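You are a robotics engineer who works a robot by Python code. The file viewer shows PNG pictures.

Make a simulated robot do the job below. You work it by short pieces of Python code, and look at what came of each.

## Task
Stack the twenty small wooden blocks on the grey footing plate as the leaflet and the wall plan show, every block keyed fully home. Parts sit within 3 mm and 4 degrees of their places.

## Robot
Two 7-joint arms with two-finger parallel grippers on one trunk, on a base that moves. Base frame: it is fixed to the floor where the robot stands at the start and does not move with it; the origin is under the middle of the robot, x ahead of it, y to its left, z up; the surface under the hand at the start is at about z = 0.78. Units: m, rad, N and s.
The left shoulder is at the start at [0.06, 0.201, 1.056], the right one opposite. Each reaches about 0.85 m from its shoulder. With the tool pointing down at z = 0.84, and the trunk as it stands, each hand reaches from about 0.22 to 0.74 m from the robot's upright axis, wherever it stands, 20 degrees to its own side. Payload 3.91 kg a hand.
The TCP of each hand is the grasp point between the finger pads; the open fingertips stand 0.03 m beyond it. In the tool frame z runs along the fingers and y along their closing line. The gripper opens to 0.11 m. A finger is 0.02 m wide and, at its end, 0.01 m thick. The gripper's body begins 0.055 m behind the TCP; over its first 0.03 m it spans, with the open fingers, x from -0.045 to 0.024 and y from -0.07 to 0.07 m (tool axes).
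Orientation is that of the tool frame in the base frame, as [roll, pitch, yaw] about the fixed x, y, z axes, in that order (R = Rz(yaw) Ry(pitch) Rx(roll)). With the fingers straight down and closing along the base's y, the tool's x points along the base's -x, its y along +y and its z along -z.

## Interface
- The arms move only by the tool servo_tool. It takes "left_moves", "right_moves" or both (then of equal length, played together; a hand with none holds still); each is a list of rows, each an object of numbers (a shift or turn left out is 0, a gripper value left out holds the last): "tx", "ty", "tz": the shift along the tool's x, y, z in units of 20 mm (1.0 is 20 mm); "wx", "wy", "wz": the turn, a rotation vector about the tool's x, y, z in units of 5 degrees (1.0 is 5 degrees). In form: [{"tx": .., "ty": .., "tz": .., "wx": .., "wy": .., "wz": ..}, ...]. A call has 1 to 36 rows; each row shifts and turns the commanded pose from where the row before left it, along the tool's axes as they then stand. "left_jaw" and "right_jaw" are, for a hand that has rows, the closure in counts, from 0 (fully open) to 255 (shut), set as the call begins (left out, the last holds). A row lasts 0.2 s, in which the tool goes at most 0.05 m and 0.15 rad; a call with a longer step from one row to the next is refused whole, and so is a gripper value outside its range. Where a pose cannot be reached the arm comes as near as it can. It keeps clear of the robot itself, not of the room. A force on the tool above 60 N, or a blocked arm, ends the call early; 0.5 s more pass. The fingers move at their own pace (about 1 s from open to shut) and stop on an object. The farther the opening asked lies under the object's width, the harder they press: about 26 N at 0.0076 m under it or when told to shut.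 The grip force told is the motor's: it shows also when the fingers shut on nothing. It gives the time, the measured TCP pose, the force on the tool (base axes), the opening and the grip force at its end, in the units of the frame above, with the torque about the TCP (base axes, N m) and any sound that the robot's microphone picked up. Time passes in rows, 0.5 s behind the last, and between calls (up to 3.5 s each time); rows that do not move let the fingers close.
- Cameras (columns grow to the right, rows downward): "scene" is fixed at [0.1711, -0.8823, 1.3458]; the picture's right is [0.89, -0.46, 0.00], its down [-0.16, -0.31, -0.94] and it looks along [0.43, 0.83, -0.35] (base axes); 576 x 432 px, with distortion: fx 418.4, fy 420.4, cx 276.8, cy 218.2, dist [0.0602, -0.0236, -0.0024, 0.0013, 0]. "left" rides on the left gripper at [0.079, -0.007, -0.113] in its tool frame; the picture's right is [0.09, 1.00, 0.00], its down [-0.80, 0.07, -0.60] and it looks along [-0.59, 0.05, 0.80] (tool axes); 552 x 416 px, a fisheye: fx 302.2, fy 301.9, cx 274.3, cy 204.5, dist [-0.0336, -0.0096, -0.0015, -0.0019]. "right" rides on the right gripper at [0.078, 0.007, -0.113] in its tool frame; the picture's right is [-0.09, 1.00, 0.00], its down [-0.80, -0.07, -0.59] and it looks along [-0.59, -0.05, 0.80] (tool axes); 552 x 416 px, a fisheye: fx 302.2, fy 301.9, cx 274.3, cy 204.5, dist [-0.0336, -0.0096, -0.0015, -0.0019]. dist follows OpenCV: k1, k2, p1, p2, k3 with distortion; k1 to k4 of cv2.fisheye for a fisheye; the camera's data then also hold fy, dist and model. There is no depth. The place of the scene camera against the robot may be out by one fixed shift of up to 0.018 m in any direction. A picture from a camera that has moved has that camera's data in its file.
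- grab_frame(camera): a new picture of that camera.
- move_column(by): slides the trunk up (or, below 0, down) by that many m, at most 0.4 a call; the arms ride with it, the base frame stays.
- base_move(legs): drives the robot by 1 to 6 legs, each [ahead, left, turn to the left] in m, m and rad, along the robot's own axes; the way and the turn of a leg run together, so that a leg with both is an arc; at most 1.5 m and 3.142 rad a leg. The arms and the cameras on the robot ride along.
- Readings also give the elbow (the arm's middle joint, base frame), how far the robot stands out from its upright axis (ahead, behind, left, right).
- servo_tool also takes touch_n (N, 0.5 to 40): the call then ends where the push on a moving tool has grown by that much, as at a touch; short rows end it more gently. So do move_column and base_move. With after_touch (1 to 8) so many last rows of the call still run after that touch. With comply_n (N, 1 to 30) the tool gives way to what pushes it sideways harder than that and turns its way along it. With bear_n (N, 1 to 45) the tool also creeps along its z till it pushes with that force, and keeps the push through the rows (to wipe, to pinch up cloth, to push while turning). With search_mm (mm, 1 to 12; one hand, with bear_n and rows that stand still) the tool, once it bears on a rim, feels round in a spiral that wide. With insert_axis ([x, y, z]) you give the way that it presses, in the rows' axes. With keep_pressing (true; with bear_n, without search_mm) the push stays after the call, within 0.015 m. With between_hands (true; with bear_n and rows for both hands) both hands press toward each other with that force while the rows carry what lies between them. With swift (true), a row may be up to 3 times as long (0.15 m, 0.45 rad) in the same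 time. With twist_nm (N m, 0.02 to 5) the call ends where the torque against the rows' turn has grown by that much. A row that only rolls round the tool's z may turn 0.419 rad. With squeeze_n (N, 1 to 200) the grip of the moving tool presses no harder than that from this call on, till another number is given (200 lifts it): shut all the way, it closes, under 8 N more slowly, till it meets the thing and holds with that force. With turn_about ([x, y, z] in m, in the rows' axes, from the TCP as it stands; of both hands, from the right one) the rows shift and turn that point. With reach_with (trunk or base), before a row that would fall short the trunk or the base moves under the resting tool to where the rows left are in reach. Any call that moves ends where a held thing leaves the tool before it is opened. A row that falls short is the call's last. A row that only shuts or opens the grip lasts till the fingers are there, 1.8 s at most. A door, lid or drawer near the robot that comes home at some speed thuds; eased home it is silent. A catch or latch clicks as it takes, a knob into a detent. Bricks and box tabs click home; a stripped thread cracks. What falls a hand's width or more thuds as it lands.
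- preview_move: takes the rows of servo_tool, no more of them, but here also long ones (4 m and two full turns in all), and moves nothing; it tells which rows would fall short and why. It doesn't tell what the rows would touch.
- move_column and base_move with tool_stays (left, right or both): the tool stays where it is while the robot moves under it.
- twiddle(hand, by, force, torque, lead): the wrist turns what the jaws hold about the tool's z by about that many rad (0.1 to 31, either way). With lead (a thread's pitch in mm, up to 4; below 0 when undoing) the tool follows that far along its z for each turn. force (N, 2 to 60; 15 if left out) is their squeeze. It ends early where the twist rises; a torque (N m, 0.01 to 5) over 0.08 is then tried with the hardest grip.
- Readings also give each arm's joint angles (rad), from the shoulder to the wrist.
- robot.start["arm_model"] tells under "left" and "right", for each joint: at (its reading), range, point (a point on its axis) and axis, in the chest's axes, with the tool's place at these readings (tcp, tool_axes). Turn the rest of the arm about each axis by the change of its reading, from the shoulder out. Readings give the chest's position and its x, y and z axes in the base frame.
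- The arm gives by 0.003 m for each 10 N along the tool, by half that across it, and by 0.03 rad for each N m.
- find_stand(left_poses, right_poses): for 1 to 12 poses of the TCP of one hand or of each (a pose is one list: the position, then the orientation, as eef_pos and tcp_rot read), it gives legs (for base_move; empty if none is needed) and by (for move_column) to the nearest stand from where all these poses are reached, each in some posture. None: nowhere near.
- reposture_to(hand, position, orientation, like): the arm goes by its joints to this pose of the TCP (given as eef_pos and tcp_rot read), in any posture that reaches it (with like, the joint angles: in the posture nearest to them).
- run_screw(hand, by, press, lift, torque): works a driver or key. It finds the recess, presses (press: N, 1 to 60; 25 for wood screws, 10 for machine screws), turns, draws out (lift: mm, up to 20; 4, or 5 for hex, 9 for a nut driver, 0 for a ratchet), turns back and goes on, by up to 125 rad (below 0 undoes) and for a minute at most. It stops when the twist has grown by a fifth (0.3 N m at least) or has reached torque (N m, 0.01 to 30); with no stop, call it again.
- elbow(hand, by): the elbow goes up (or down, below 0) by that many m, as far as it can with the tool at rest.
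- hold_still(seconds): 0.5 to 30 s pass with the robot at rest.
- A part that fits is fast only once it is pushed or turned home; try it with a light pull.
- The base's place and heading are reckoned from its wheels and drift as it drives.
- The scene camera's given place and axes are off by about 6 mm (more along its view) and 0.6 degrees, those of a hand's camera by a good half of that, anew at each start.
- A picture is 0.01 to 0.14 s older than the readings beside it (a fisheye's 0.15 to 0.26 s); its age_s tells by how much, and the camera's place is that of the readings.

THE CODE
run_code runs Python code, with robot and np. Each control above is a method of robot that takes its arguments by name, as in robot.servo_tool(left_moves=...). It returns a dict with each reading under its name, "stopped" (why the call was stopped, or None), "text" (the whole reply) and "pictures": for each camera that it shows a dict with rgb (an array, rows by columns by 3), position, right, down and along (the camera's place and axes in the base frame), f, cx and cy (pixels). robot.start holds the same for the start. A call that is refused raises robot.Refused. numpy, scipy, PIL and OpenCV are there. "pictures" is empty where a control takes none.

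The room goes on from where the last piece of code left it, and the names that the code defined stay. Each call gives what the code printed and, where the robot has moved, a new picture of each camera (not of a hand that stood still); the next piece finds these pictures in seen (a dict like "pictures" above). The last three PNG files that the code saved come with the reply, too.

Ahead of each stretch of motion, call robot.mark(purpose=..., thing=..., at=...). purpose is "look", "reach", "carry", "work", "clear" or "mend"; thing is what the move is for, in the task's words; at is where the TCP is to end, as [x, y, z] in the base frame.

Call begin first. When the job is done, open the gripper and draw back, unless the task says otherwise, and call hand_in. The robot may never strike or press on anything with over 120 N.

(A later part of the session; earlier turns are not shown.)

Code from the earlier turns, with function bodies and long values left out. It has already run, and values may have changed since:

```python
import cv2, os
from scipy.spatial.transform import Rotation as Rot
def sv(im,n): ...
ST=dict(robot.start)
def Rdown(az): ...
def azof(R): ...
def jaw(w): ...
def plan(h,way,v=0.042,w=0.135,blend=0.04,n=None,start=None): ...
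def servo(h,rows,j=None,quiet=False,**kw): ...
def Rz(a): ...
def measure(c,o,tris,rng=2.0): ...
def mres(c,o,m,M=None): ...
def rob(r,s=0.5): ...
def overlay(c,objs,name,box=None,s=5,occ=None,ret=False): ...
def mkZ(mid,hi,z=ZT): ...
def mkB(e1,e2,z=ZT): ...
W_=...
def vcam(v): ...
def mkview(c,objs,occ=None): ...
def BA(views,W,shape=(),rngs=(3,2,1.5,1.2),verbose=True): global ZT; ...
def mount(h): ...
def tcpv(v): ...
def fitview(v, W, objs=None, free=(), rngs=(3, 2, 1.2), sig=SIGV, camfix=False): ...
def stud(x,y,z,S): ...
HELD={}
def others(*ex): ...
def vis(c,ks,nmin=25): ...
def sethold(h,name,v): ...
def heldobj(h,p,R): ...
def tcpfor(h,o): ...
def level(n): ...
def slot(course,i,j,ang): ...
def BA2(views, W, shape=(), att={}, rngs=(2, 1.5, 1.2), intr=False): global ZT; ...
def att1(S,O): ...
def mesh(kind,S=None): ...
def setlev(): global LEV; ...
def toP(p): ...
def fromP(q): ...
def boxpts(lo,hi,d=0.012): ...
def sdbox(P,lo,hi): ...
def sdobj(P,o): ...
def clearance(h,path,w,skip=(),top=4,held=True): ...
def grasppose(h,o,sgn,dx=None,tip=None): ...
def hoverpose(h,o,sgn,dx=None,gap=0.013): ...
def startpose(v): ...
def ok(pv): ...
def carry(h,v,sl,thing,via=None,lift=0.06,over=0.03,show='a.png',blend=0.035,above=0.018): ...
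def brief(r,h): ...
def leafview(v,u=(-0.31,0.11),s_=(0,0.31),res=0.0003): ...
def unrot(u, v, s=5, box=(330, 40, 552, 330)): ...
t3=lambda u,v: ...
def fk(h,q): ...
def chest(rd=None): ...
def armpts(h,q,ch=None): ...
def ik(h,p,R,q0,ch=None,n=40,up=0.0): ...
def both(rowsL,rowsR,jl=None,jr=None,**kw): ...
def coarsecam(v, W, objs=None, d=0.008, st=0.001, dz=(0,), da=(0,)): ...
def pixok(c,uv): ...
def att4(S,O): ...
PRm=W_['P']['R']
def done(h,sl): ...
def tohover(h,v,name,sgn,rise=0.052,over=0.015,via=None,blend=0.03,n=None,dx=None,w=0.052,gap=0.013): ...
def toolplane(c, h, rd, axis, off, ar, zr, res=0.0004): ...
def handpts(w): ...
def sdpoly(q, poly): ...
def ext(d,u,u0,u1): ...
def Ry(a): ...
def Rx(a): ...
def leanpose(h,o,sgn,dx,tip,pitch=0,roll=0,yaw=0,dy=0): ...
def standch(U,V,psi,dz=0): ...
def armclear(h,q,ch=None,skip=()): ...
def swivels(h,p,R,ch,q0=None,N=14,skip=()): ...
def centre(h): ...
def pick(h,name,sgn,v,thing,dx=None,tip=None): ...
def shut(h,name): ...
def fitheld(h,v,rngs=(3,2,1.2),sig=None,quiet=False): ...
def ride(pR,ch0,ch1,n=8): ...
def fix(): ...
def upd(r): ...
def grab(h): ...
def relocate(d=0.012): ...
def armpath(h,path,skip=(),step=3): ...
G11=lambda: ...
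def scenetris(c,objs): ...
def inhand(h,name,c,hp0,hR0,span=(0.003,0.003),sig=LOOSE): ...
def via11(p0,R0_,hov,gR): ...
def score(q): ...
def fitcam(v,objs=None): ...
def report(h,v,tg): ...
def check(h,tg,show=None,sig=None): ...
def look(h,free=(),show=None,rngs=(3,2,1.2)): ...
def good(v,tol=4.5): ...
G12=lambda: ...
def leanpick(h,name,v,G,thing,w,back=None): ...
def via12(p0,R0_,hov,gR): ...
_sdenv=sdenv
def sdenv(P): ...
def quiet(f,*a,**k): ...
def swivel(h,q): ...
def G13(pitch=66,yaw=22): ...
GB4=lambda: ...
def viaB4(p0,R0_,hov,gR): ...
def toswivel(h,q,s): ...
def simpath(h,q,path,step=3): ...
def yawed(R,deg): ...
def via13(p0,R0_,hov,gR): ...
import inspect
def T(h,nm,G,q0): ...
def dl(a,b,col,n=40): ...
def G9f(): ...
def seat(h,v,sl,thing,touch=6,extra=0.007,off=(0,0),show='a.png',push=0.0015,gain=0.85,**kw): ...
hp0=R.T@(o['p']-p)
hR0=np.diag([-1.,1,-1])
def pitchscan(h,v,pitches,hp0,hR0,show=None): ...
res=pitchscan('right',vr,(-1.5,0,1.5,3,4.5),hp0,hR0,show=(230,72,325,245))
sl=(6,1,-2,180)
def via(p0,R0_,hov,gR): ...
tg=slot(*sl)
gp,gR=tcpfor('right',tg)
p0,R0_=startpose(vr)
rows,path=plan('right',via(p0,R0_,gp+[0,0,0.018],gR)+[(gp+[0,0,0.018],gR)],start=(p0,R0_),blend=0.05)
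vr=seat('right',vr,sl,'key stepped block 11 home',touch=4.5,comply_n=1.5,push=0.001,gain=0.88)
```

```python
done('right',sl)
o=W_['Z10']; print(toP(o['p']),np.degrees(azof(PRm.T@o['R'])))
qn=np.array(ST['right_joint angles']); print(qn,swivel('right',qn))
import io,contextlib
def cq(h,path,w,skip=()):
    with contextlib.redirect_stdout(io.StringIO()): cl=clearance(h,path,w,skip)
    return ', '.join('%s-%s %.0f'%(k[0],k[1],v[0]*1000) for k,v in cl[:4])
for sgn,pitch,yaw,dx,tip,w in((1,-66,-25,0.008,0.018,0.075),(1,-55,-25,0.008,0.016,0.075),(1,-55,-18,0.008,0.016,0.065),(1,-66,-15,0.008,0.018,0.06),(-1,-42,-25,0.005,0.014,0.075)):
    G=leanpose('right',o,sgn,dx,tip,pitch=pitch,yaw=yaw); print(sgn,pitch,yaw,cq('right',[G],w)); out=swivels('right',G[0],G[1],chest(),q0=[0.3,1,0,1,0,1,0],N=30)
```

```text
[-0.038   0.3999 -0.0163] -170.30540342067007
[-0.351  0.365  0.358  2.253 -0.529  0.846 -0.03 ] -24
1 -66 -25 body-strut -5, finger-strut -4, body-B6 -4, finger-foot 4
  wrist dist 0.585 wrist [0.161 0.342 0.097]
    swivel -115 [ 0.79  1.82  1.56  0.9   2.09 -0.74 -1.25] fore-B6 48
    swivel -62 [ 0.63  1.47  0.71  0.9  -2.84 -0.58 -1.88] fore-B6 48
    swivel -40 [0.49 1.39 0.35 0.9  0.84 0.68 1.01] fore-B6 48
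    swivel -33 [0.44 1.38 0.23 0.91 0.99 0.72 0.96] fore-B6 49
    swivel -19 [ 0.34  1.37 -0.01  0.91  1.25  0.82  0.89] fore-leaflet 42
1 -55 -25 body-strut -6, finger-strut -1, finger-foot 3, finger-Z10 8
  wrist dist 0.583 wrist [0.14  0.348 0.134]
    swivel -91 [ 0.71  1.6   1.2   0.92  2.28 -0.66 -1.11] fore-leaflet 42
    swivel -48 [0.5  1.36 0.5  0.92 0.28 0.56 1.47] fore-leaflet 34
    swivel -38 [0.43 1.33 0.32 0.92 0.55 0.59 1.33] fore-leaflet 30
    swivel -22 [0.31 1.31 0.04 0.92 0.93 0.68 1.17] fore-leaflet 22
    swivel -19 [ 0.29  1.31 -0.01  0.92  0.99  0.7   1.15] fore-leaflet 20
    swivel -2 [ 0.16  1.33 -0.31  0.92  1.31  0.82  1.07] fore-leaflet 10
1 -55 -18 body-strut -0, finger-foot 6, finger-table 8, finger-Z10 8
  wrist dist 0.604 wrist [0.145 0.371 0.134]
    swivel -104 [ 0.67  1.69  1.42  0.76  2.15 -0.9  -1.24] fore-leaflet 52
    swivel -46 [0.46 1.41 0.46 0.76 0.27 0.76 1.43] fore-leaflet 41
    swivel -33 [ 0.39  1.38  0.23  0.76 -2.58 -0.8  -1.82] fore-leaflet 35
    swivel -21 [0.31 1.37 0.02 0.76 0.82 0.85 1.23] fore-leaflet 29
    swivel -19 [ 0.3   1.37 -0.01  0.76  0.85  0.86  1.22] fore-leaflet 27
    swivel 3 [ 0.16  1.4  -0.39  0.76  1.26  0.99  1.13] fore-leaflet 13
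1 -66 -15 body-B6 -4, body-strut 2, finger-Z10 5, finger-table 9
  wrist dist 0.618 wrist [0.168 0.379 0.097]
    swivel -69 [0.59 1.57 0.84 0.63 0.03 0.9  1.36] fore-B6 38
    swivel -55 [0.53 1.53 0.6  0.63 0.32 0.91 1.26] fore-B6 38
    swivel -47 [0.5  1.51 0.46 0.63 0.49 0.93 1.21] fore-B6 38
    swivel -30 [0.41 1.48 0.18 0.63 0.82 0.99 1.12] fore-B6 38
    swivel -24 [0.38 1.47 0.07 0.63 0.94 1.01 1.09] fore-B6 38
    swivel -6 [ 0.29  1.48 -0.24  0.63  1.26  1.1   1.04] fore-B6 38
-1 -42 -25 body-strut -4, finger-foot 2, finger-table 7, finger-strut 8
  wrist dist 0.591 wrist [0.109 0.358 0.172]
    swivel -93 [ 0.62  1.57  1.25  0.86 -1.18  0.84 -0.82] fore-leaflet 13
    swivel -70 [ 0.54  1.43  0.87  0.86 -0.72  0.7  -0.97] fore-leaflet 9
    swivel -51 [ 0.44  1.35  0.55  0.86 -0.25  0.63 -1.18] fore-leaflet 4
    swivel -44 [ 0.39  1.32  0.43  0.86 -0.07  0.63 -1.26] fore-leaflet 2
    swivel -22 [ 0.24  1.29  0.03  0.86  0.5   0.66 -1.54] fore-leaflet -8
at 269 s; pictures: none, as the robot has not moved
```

```python
def cl2(h,path,w,skip=()):
    with contextlib.redirect_stdout(io.StringIO()): return clearance(h,path,w,skip)
sh=armpts('right',qn)[1]; R_=[]
for pitch in(-44,-48,-52,-56):
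  for yaw in(-12,-16,-20):
    for dx in(-0.002,0.003,0.008):
      for dy in(0,-0.005):
        w=0.056+(-yaw-12)*0.001+abs(dy)*1.5
        G=leanpose('right',o,1,dx,0.017,pitch=pitch,yaw=yaw,dy=dy); D=np.linalg.norm(G[0]-G[1][:,2]*0.205-sh)
        cl=[c for c in cl2('right',[G],w) if c[0]!=('finger','Z10') and c[0][1] not in('table','foot')]
        R_.append((cl[0][1][0],pitch,yaw,dx,dy,w,D,cl[:3]))
R_.sort(key=lambda a:-a[0])
for r_ in [x for x in R_ if x[6]<0.618][:14]: print(r_[1:5],round(r_[5],3),round(r_[6],3),', '.join('%s-%s %.0f'%(k[0],k[1],v[0]*1000) for k,v in r_[7]))
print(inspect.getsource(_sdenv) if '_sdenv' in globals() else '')
```

```text
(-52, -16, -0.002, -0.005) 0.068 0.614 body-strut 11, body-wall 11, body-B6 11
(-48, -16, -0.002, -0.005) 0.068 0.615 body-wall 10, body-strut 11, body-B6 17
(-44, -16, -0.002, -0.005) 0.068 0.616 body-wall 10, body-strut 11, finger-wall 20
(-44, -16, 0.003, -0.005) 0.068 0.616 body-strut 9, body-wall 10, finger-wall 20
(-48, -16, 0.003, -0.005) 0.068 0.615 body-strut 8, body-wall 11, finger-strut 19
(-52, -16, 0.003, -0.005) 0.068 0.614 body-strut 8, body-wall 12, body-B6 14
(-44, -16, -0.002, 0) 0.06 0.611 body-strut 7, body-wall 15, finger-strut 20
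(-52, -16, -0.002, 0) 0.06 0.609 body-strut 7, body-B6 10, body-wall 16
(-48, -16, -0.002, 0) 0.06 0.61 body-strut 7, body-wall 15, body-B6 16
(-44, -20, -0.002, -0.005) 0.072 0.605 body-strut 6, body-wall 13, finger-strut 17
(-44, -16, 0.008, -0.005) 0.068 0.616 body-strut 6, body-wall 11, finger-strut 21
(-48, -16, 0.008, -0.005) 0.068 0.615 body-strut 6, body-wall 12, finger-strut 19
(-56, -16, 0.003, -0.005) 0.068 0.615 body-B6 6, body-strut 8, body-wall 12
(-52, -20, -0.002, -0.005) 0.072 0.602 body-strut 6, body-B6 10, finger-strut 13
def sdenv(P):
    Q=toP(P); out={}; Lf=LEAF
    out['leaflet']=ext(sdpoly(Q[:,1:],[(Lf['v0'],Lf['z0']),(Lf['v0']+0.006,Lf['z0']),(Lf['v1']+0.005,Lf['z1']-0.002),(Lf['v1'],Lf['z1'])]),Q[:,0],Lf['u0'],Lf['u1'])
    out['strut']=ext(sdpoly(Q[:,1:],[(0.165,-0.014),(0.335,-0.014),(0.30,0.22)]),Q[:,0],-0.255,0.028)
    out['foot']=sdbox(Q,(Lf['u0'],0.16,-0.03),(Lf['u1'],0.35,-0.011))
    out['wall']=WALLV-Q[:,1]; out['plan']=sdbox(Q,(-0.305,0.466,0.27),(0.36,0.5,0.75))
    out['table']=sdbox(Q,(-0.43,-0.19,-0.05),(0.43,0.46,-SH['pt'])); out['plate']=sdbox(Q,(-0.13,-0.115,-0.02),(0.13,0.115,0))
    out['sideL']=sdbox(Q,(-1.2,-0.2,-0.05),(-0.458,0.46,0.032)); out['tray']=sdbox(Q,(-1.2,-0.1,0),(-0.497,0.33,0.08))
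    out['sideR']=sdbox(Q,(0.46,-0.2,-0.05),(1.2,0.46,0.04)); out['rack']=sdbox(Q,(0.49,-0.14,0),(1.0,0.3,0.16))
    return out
at 269 s; pictures: none, as the robot has not moved
```

```python
def RA(az,pitch=0): return PRm@Rz(np.radians(az))@Ry(np.radians(-pitch))@Rdown(0)
def G10f(): return leanpose('right',W_['Z10'],1,0.001,0.016,pitch=-49,yaw=-16,dy=-0.003)
G=G10f(); H=(G[0]-G[1][:,2]*0.075,G[1]); p0,R0_=startpose(vr)
print(toP(G[0]),toP(H[0]),cq('right',[G],0.064))
way=[(p0+[0,0,0.062],R0_),(fromP([0.17,0.10,0.245]),RA(-85,10)),(fromP([0.165,0.35,0.17]),RA(-174,42)),(G[0]-G[1][:,2]*0.13,G[1]),H]
rows,path=plan('right',way,start=(p0,R0_),blend=0.06,w=0.14); print(len(rows)); clearance('right',path,0.064,top=7); q=simpath('right',qn,path,step=2)
q2=simpath('right',q,[(G[0]-G[1][:,2]*s,G[1]) for s in np.linspace(0.075,0,6)],step=1)
ok(robot.preview_move(right_moves=rows))
```

```text
[-0.017   0.4002  0.0194] [0.0393 0.394  0.0686] body-strut 8, finger-table 8, finger-foot 11, finger-Z10 11
30
  clear: finger-Z9 15mm@1, body-wall 19mm@29, finger-leaflet 24mm@19, finger-strut 26mm@29, finger-B3 29mm@0, finger-wall 30mm@29, cam-leaflet 40mm@26
  arm: 0:fore-Z9 160 s-24 | 2:upper-Z9 179 s-24 | 4:upper-Z9 179 s-24 | 6:upper-Z9 179 s-24 | 8:upper-Z9 179 s-24 | 10:upper-Z9 179 s-23 | 12:upper-Z9 179 s-22 | 14:upper-Z9 179 s-20 | 16:fore-leaflet 168 s-18 | 18:fore-plan 138 s-16 | 20:fore-plan 105 s-14 | 22:fore-plan 78 s-13 | 24:fore-plan 58 s-13 | 26:fore-plan 54 s-15 | 28:fore-wall 55 s-17 | 29:fore-wall 54 s-17 [ 0.33  1.18 -0.04  0.88  0.71  0.94  1.3 ]
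  arm: 0:fore-wall 54 s-17 | 1:fore-wall 53 s-17 | 2:fore-leaflet 46 s-17 | 3:fore-leaflet 37 s-17 | 4:fore-leaflet 28 s-17 | 5:fore-leaflet 19 s-17 [ 0.27  1.38 -0.05  0.68  0.71  0.91  1.36]
at 269 s; pictures: scene
```

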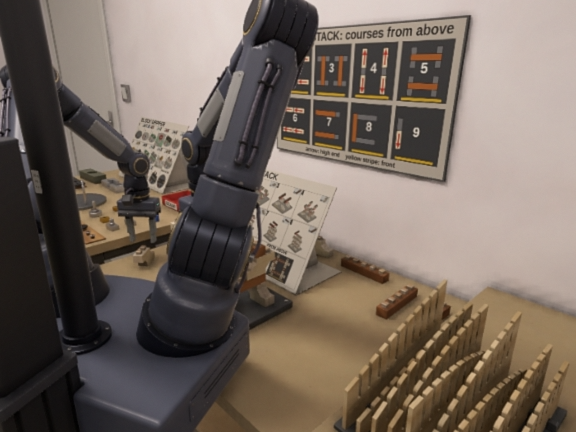

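```python
H=(G[0]-G[1][:,2]*0.095,G[1])
way=[(p0+[0,0,0.062],R0_),(fromP([0.17,0.10,0.245]),RA(-85,10)),(fromP([0.175,0.345,0.175]),RA(-174,42)),(G[0]-G[1][:,2]*0.14,G[1]),H]
rows,path=plan('right',way,start=(p0,R0_),blend=0.06,w=0.14); print(len(rows)); cl=clearance('right',path,0.064,top=7)
if ok(robot.preview_move(right_moves=rows)):
    robot.mark(purpose='reach',thing='stepped block 12',at=H[0].tolist())
    r=servo('right',[{},{}]+rows,jaw(0.064)); q=np.array(ST['right_joint angles']); print(q,swivel('right',q),armclear('right',q),ST['chest position'])
    vr=look('right',['Z10'],'a.png')
```

```text
29
  clear: finger-Z9 15mm@1, body-wall 21mm@28, finger-B3 29mm@0, finger-leaflet 31mm@19, finger-strut 31mm@28, finger-wall 32mm@28, finger-Z8 41mm@0
right t 276.3 pos [0.8609, 0.0668, 0.8778] F [-0.2, -0.6, -0.1] M [0.01, 0.02, 0.01] w 0.0639 
[ 0.34   1.122 -0.054  0.944  0.73   0.951  1.274] -16 fore-wall 59 [0.17435714787297107, -0.17991124551964233, 1.086]
cam fit 0.72 {'Z10': 0.72} [-0.2 -1.5  0.4  0.4  0.8  1.1]
  Z10 fit (317, 0.71) shift mm [ 0.6 -1.8  0. ] deg 0.2
at 276 s; pictures: scene, right, a.png
```

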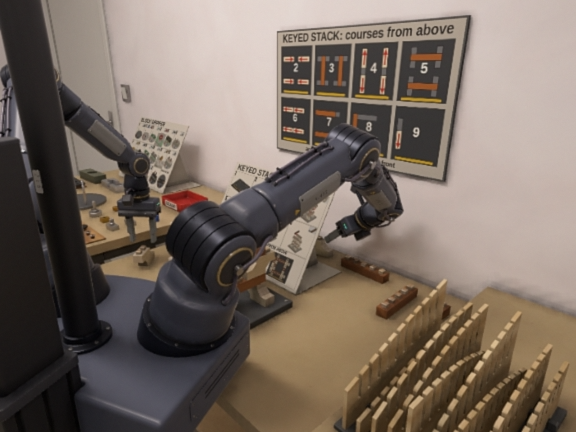

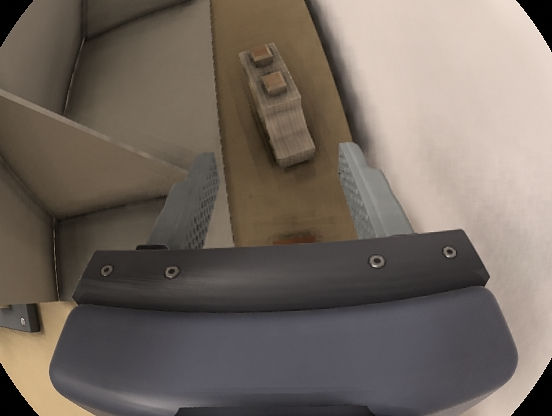

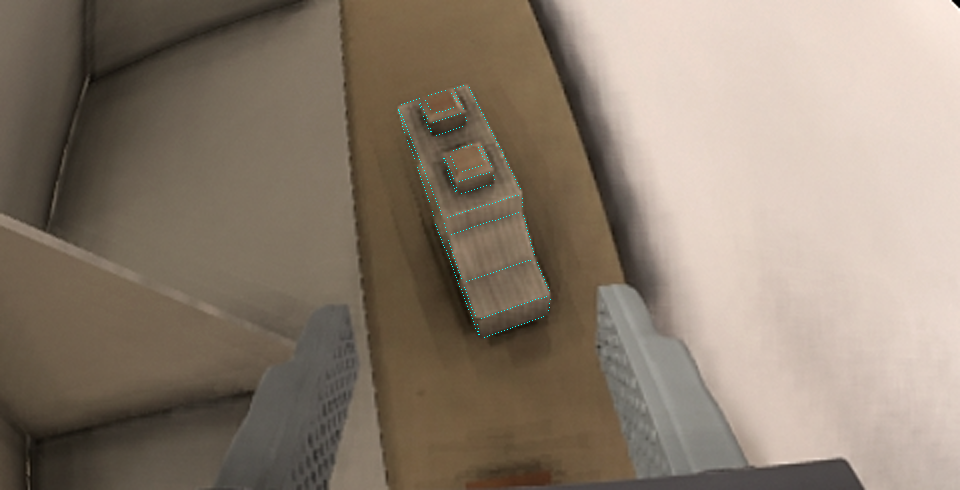

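```python
c=vcam(vr); im=cv2.resize(np.asarray(c['rgb']),None,fx=2.4,fy=2.4,interpolation=cv2.INTER_CUBIC)
for u in(0.010,0.022,-0.238):
    dl([u,0.165,-0.014],[u,0.341,-0.014],(255,0,0)); dl([u,0.341,-0.014],[u,0.282,0.20],(255,0,0))
dl([-0.3,0.35,-0.011],[0.097,0.35,-0.011],(0,255,0),80); dl([-0.3,0.46,-0.016],[0.2,0.46,-0.016],(0,255,255),80); dl([-0.3,0.474,-0.016],[0.2,0.474,-0.016],(0,0,255),80)
sv(im,'a.png'); print(toP(W_['Z10']['p']),np.degrees(azof(PRm.T@W_['Z10']['R'])))
G=G10f(); print(cq('right',[G],0.064))
cs=grab('scene'); sv(cv2.resize(np.asarray(cs['rgb'])[110:310,240:440],None,fx=5,fy=5,interpolation=cv2.INTER_CUBIC),'b.png')
```

```text
[-0.0361  0.4    -0.0163] -170.12986427149312
finger-table 8, body-strut 9, finger-foot 11, finger-Z10 11
at 276 s; pictures: a.png, b.png
```

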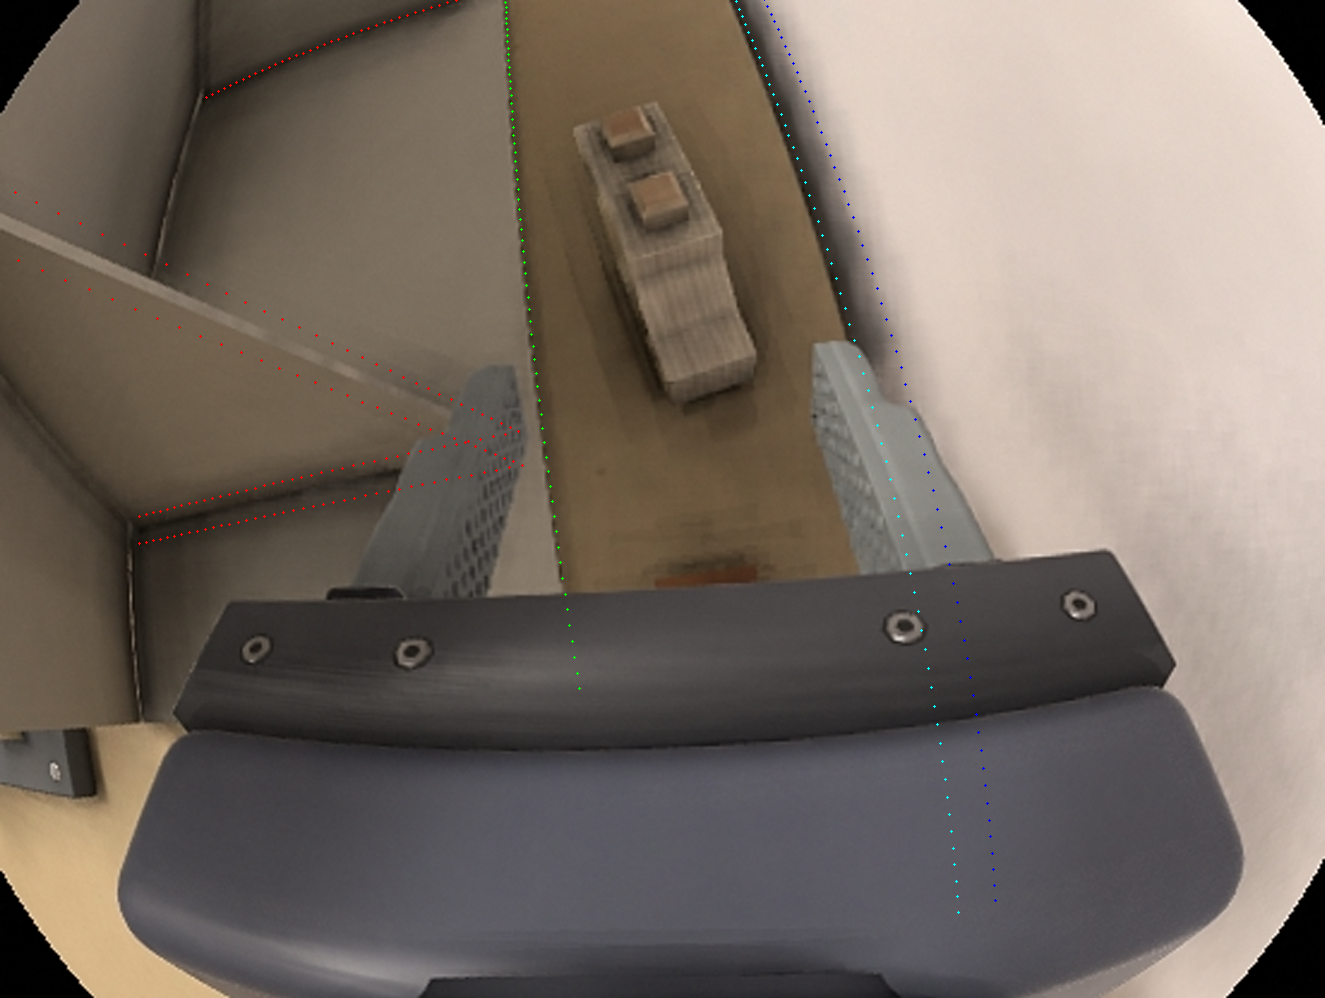

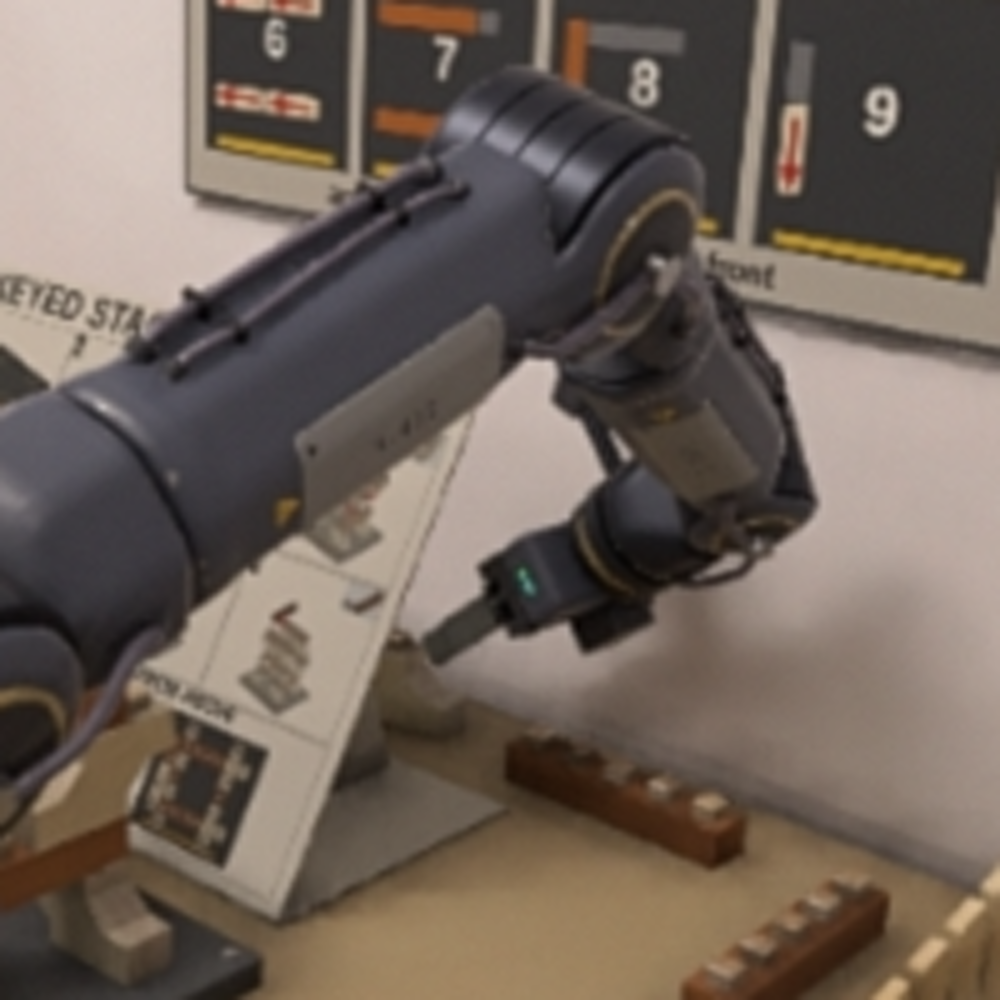

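```python
G=leanpose('right',W_['Z10'],1,0.002,0.016,pitch=-51,yaw=-16,dy=-0.002); print(cq('right',[G],0.064))
q=simpath('right',np.array(ST['right_joint angles']),[(G[0]-G[1][:,2]*s,G[1]) for s in np.linspace(0.095,0,5)],step=1)
vr=leanpick('right','Z10',vr,G,'stepped block 12',0.064)
```

```text
body-strut 7, finger-table 8, finger-foot 10, finger-Z10 11
  arm: 0:fore-wall 57 s-17 | 1:fore-wall 55 s-17 | 2:fore-wall 53 s-18 | 3:fore-leaflet 40 s-18 | 4:fore-leaflet 26 s-18 [ 0.28  1.37 -0.03  0.7   0.75  0.91  1.31]
  clear: body-strut 6mm@10, finger-table 8mm@10, finger-foot 9mm@10, finger-Z10 11mm@9, body-B6 12mm@9, body-wall 15mm@10
right t 280.7 pos [0.8505, 0.1378, 0.8138] F [0.4, 0.1, -0.1] M [0.0, -0.05, -0.01] w 0.0639 
fore-leaflet 25 [0.1742, -0.1785, 1.086]
cam fit 0.83 {'Z10': 0.83} [-0.9  0.7 -0.8  0.7  0.2  0.3]
  Z10 fit (454, 0.83) shift mm [1.4 1.  0. ] deg 0.0
right t 281.8 pos [0.8506, 0.1375, 0.814] F [-0.4, 0.0, -0.4] M [0.04, -0.02, 0.0] w 0.0292 
in hand [-14.7   0.9  36.9] [-0.26 -0.48  0.23] quality 0.89
at 282 s; pictures: scene, right, c.png, b.png
```

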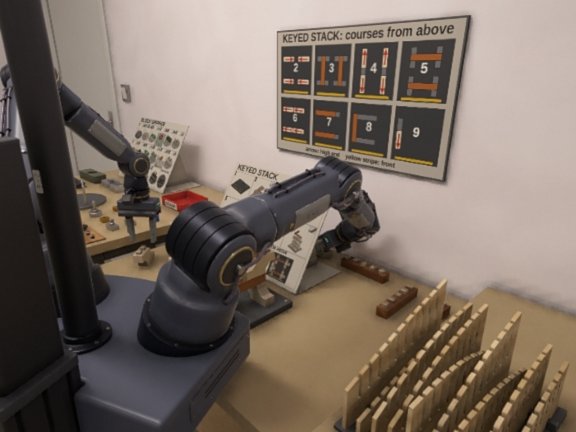

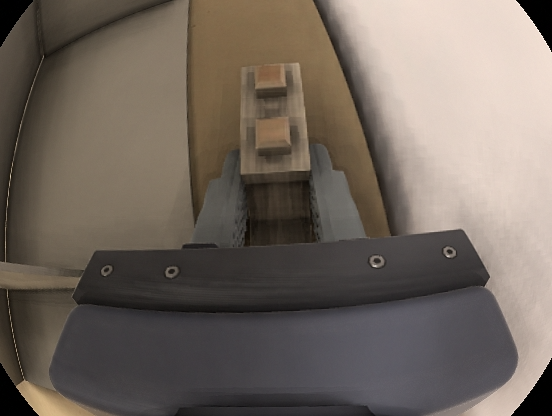

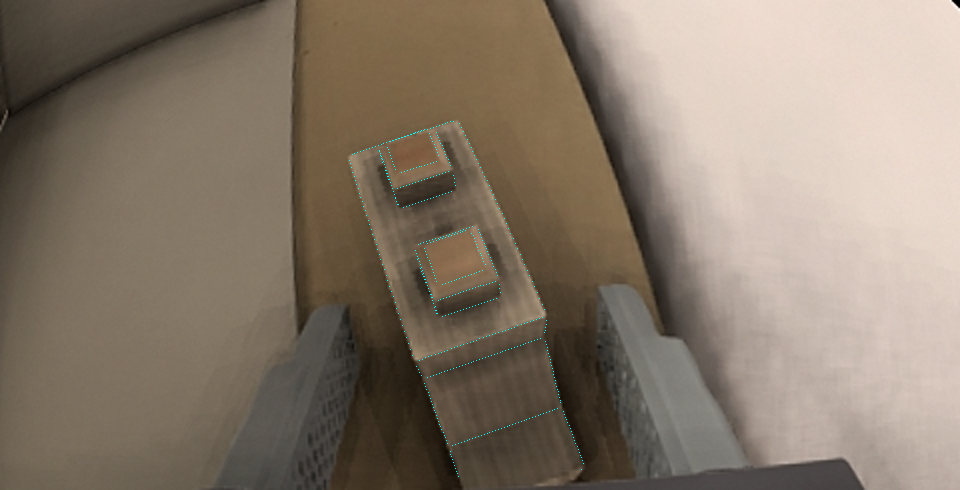

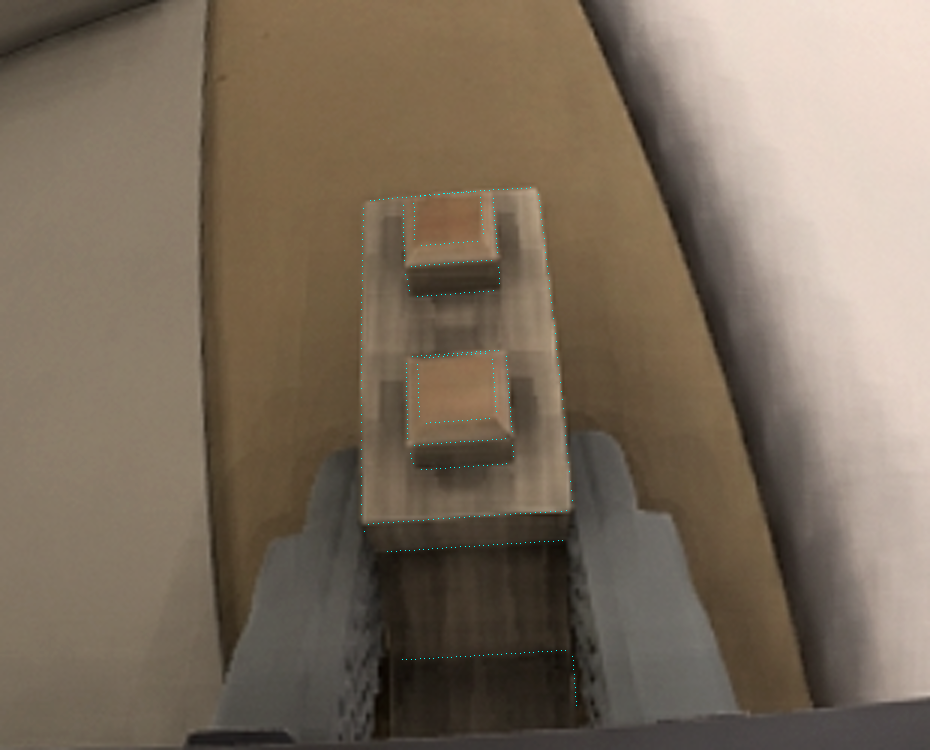

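```python
sl=(6,1,2,180)
def via(p0,R0_,hov,gR): return [(p0+PRm@[0.055,-0.004,0.055],R0_),(fromP([0.205,0.372,0.165]),R0_),(fromP([0.195,0.19,0.225]),gR),(hov+PRm@[0.012,0.008,0.028],gR)]
tg=slot(*sl); gp,gR=tcpfor('right',tg); p0,R0_=startpose(vr); hov=gp+[0,0,0.018]
rows,path=plan('right',via(p0,R0_,hov,gR)+[(hov,gR)],start=(p0,R0_),blend=0.06); print(len(rows),toP(gp)); simpath('right',np.array(ST['right_joint angles']),path); cl=clearance('right',path[1:],0.029,top=8); print(cq('right',[(gp,gR)],0.05))
if cl[0][1][0]>0.005: vr=carry('right',vr,sl,'stepped block 12',via=via,blend=0.06)
```

```text
18 [0.0497 0.0592 0.1799]
  arm: 0:fore-leaflet 32 s-18 | 3:fore-wall 59 s-17 | 6:fore-plan 72 s-14 | 9:fore-plan 171 s-15 | 12:upper-Z9 179 s-18 | 15:upper-Z9 179 s-22 | 17:upper-Z9 179 s-23 [0.34 0.3  0.18 2.3  1.08 0.55 0.8 ]
  clear: held-B4 9mm@16, body-wall 16mm@0, finger-B4 18mm@16, held-B6 21mm@1, held-Z13 23mm@16, body-strut 23mm@0, held-table 28mm@0, body-B6 28mm@0
held-B4 -2, held-Z13 5, finger-B4 13, held-Z7 14
  clear: held-B4 9mm@16, body-wall 16mm@0, finger-B4 18mm@16, held-B6 21mm@1
right t 285.7 pos [0.5405, -0.0199, 0.9952] F [0.3, 0.5, -0.2] M [0.0, 0.02, 0.02] w 0.0291 
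cam fit 0.76 {'P': 0.23, 'Z1': 0.62, 'Z2': 0.89, 'Z3': 0.72, 'Z5': 0.52, 'B1': 0.8, 'B3': 0.69, 'Z11': 0.8, 'Z9': 0.8, 'B6': 0.89, 'Z12': 0.74, 'Z13': 0.69} [ 1.7 -3.5 -1.6 -0.4  0.1 -0.3]
held shift mm [-0.   -0.08  0.01] deg [-0.06 -0.16  0.04] fit 413 0.79
ERR mm [-3.    1.07 20.01] deg [-0.03  0.08 -0.21] in hand [-14.7   0.8  36.9]
at 286 s; pictures: scene, right, a.png
```

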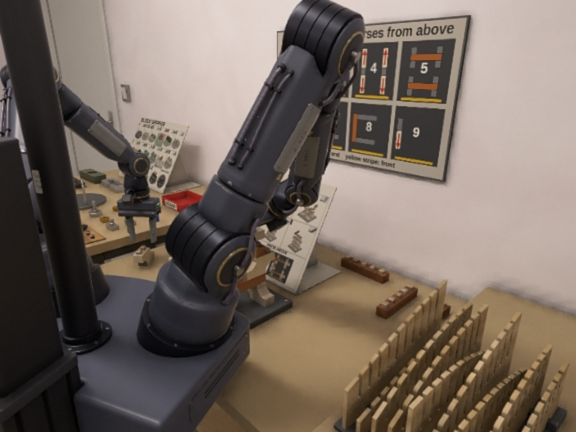

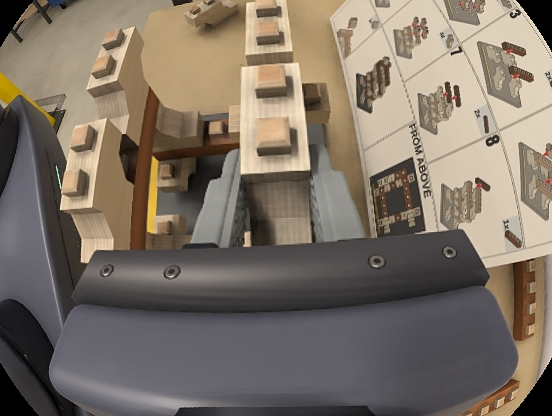

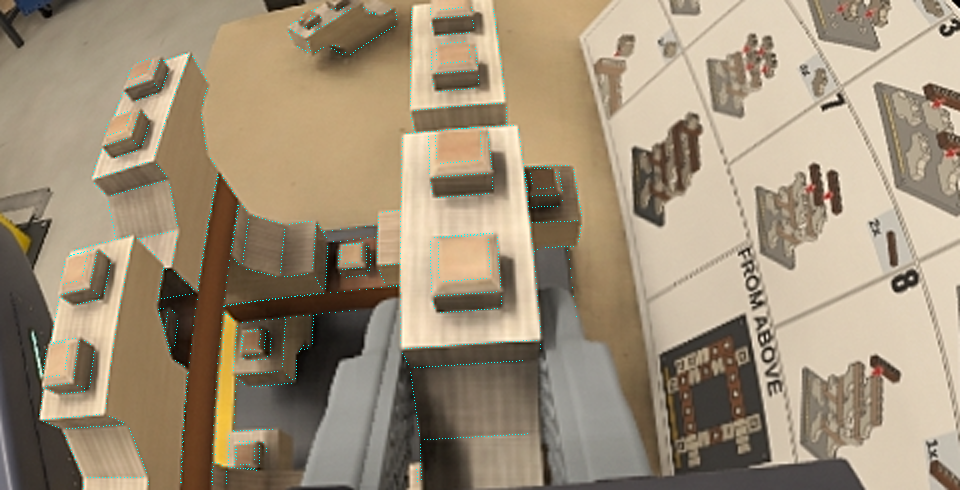

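```python
vr=seat('right',vr,sl,'key stepped block 12 home',touch=4,comply_n=1.5,push=0.001,gain=0.9)
```

```text
right t 288.3 pos [0.5417, -0.0217, 0.9766] F [0.1, -0.5, 5.5] M [-0.01, -0.03, -0.05] w 0.0291 
   | a touch in row 9; it went on from row 12
cam fit 0.80 {'P': 0.76, 'Z1': 0.82, 'Z2': 0.85, 'Z3': 0.55, 'Z5': 0.45, 'B1': 0.82, 'B3': 0.8, 'Z11': 0.78, 'Z9': 0.85, 'Z8': 0.57, 'B6': 0.72, 'Z12': 0.86, 'Z13': 0.84} [ 0.3 -2.8  1.7 -1.6 -0.1 -1.4]
held shift mm [ 0.01 -0.01 -0.07] deg [-0.04 -0.04  0.04] fit 400 0.74
ERR mm [-0.5   0.1  -0.07] deg [-0.08  0.16  0.24] in hand [-14.7   0.8  36.9]
at 288 s; pictures: scene, right, a.png
```

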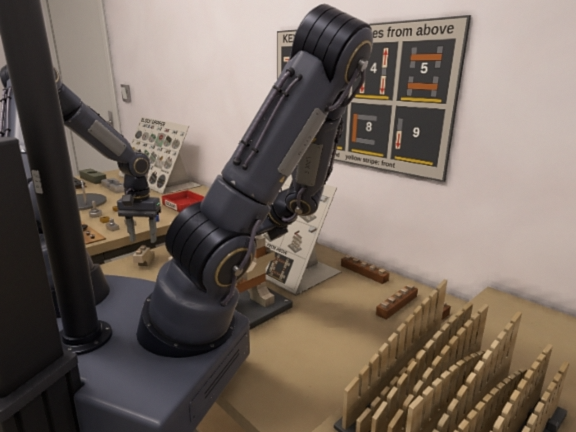

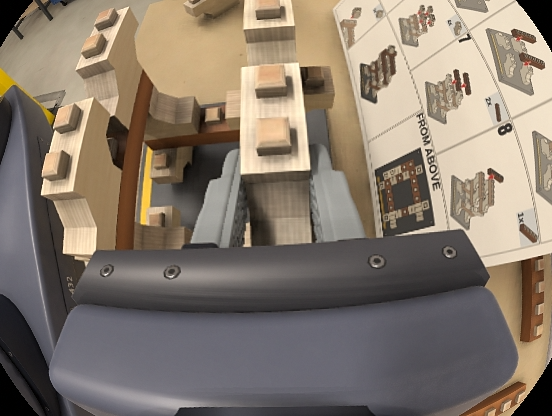

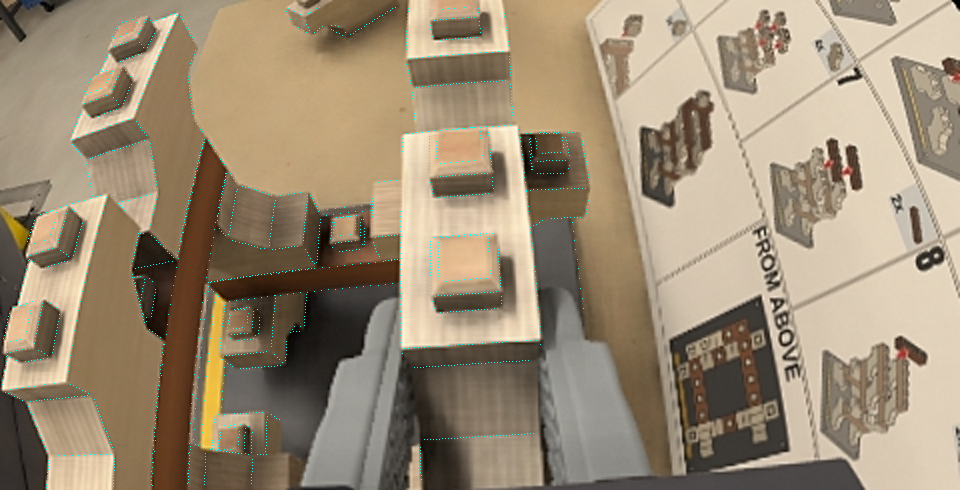

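```python
done('right',sl)
def GB6f(): return leanpose('right',W_['B6'],-1,0.0,0.0065,pitch=14)
G=GB6f(); H=(G[0]-G[1][:,2]*0.043,G[1]); p0,R0_=startpose(vr); print(toP(G[0]),(PRm.T@G[1]).round(2),cq('right',[G],0.05))
way=[(p0+PRm@[0.05,0,0.032],R0_),(fromP([0.195,0.15,0.215]),RA(-180,36)),(fromP([0.195,0.365,0.15]),RA(-181,18)),(G[0]-G[1][:,2]*0.075,G[1]),H]
rows,path=plan('right',way,start=(p0,R0_),blend=0.06); print(len(rows)); cl=clearance('right',path,0.05,top=7)
q=simpath('right',np.array(ST['right_joint angles']),path+[G]*3)
if cl[0][1][0]>0.006 and ok(robot.preview_move(right_moves=rows)):
    robot.mark(purpose='reach',thing='fifth beam',at=H[0].tolist())
    r=servo('right',[{},{}]+rows,jaw(0.05)); vr=look('right',['B6'],'a.png')
```

```text
[0.1492 0.3926 0.0193] [[-0.97  0.03 -0.24]
 [ 0.03  1.    0.01]
 [ 0.24 -0.   -0.97]] finger-table 4, finger-B6 10, body-wall 17, wrist-wall 28
15
  clear: finger-Z10 8mm@1, finger-B4 17mm@0, body-wall 17mm@14, wrist-plan 20mm@13, finger-B6 22mm@14, wrist-wall 28mm@14, finger-Z7 29mm@0
  arm: 0:fore-Z10 162 s-23 | 3:upper-Z9 178 s-19 | 6:upper-Z9 178 s-16 | 9:fore-plan 103 s-12 | 12:fore-plan 35 s-8 | 15:fore-wall 40 s-7 | 17:fore-wall 40 s-7 [ 0.27  1.19 -0.22  0.8   0.14  1.01  1.61]
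right t 293.0 pos [0.891, -0.0357, 0.8574] F [-0.7, 0.0, 0.5] M [0.0, 0.0, 0.01] w 0.0501 
cam fit 0.87 {'B6': 0.87} [ 0.2 -2.2 -1.6  1.8 -1.4  3.5]
  B6 fit (416, 0.89) shift mm [ 0.6 -2.8  0. ] deg 0.3
at 293 s; pictures: scene, right, a.png
```

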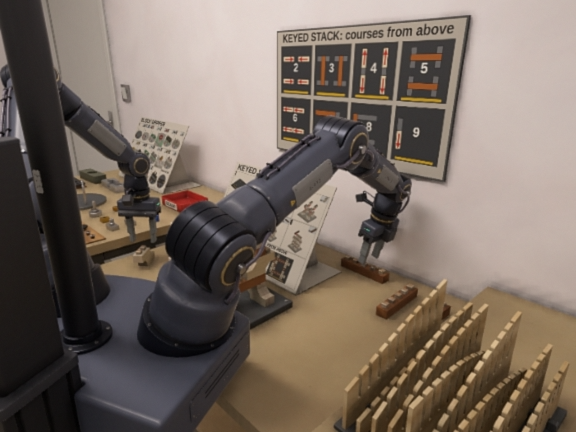

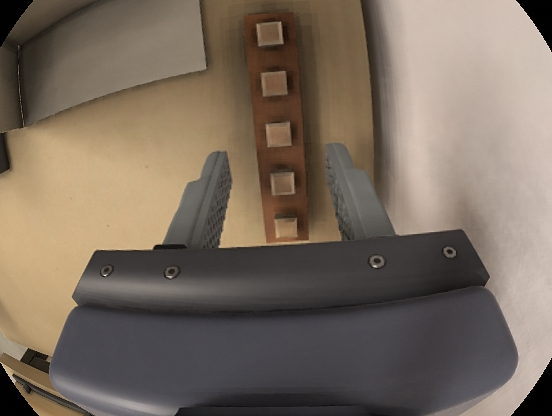

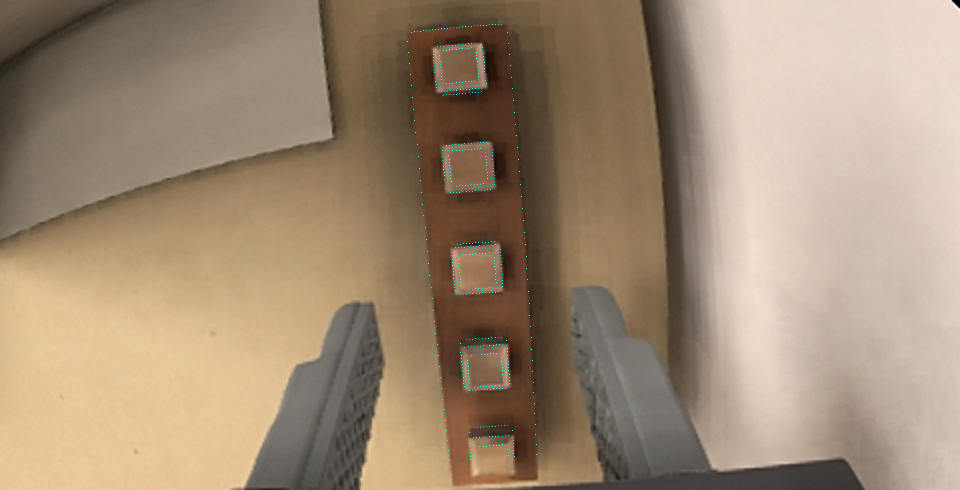

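```python
vr=leanpick('right','B6',vr,GB6f(),'fifth beam',0.05)
```

```text
clear: finger-table 4mm@5, finger-B6 9mm@2, body-wall 18mm@5, wrist-plan 24mm@0, wrist-wall 29mm@5, finger-foot 38mm@5
right t 295.3 pos [0.891, -0.0263, 0.8166] F [0.1, -0.3, 0.9] M [-0.02, -0.04, 0.03] w 0.0501 
fore-wall 41 [0.1741, -0.1775, 1.0862]
cam fit 0.83 {'B6': 0.83} [-0.5  1.8 -1.  -0.4 -0.1 -0.5]
  B6 fit (447, 0.83) shift mm [0.6 1.4 0. ] deg -0.0
right t 296.2 pos [0.8907, -0.0263, 0.8166] F [0.5, 0.8, -0.4] M [0.0, 0.02, 0.04] w 0.0288 
in hand [-0.2  0.7 36. ] [-0.01 -0.17 -0.08] quality 0.86
at 296 s; pictures: scene, right, c.png, b.png
```

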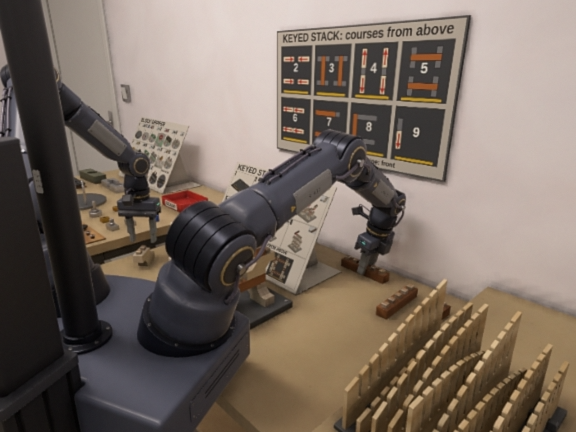

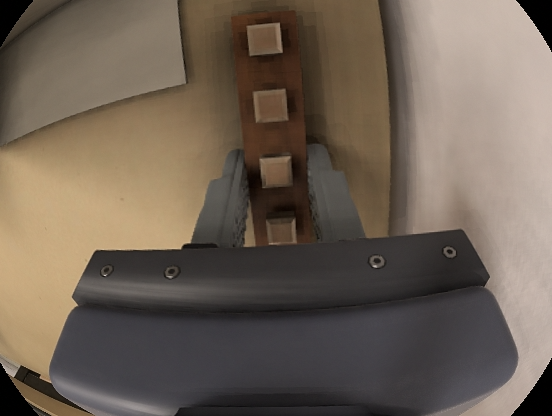

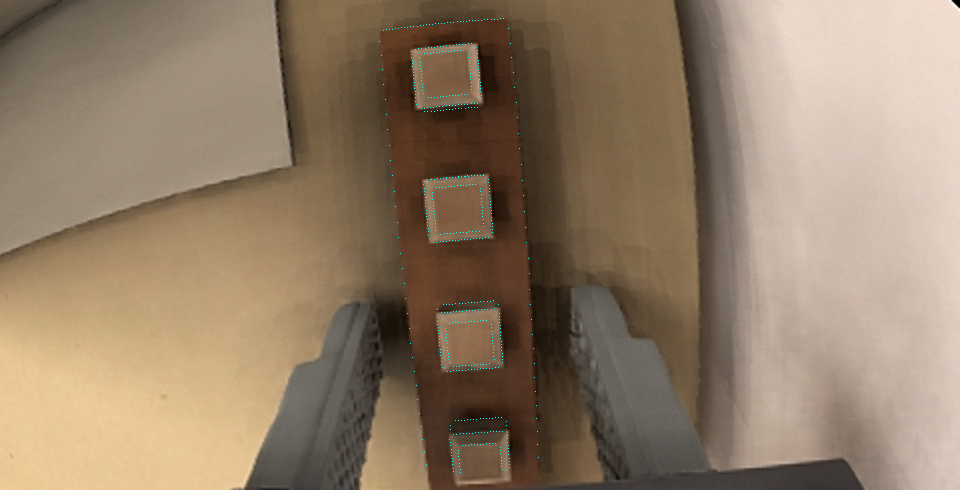

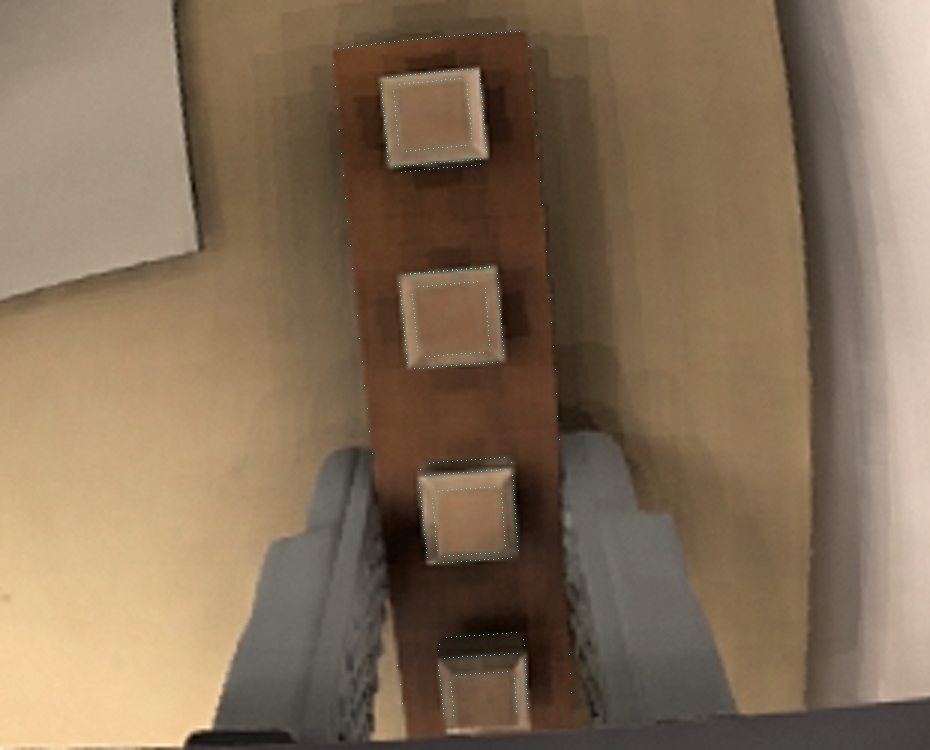

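```python
sl=(7,-1,2,0)
def via(p0,R0_,hov,gR): return [(p0+PRm@[0.012,-0.003,0.035],R0_),(fromP([0.222,0.365,0.115]),R0_),(fromP([0.215,0.17,0.272]),gR),(hov+PRm@[0.008,0.004,0.026],gR)]
tg=slot(*sl); gp,gR=tcpfor('right',tg); p0,R0_=startpose(vr); hov=gp+[0,0,0.018]
rows,path=plan('right',via(p0,R0_,hov,gR)+[(hov,gR)],start=(p0,R0_),blend=0.06); print(len(rows),toP(gp)); simpath('right',np.array(ST['right_joint angles']),path); cl=clearance('right',path[1:],0.029,top=8); print(cq('right',[(gp,gR)],0.05))
if cl[0][1][0]>0.005: vr=carry('right',vr,sl,'fifth beam',via=via,blend=0.06)
```

```text
18 [-0.0215  0.0593  0.2286]
  arm: 0:fore-wall 42 s-6 | 3:fore-plan 65 s-7 | 6:fore-plan 155 s-10 | 9:upper-Z9 178 s-17 | 12:upper-Z9 178 s-21 | 15:upper-Z9 178 s-19 | 17:upper-Z9 178 s-18 [-0.5   0.38 -0.1   1.89 -0.16  0.83  2.5 ]
  clear: held-Z10 8mm@16, held-Z13 8mm@16, finger-Z10 18mm@16, finger-Z13 23mm@16, body-wall 23mm@0, wrist-plan 28mm@0, wrist-wall 34mm@0, held-table 36mm@0
held-Z10 -2, held-Z13 -2, finger-Z10 11, finger-Z13 15
  clear: held-Z10 8mm@16, held-Z13 8mm@16, finger-Z10 18mm@16, finger-Z13 23mm@16
right t 300.2 pos [0.5221, 0.0508, 1.0432] F [0.4, -0.1, -1.1] M [-0.01, 0.01, 0.04] w 0.0288 
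cam fit 0.87 {'P': 0.89, 'Z1': 0.87, 'Z2': 0.86, 'Z5': 0.82, 'B1': 0.8, 'B3': 0.92, 'Z11': 0.8, 'Z9': 0.89, 'Z12': 0.9} [ 0.  -3.1 -1.6 -1.4  4.9 -0.3]
held shift mm [ 0.02 -0.02  0.12] deg [-0.02  0.17 -0.02] fit 461 0.87
ERR mm [-5.04  2.36 17.81] deg [ 0.09  0.19 -0.13] in hand [-0.2  0.7 36.1]
at 300 s; pictures: scene, right, a.png
```

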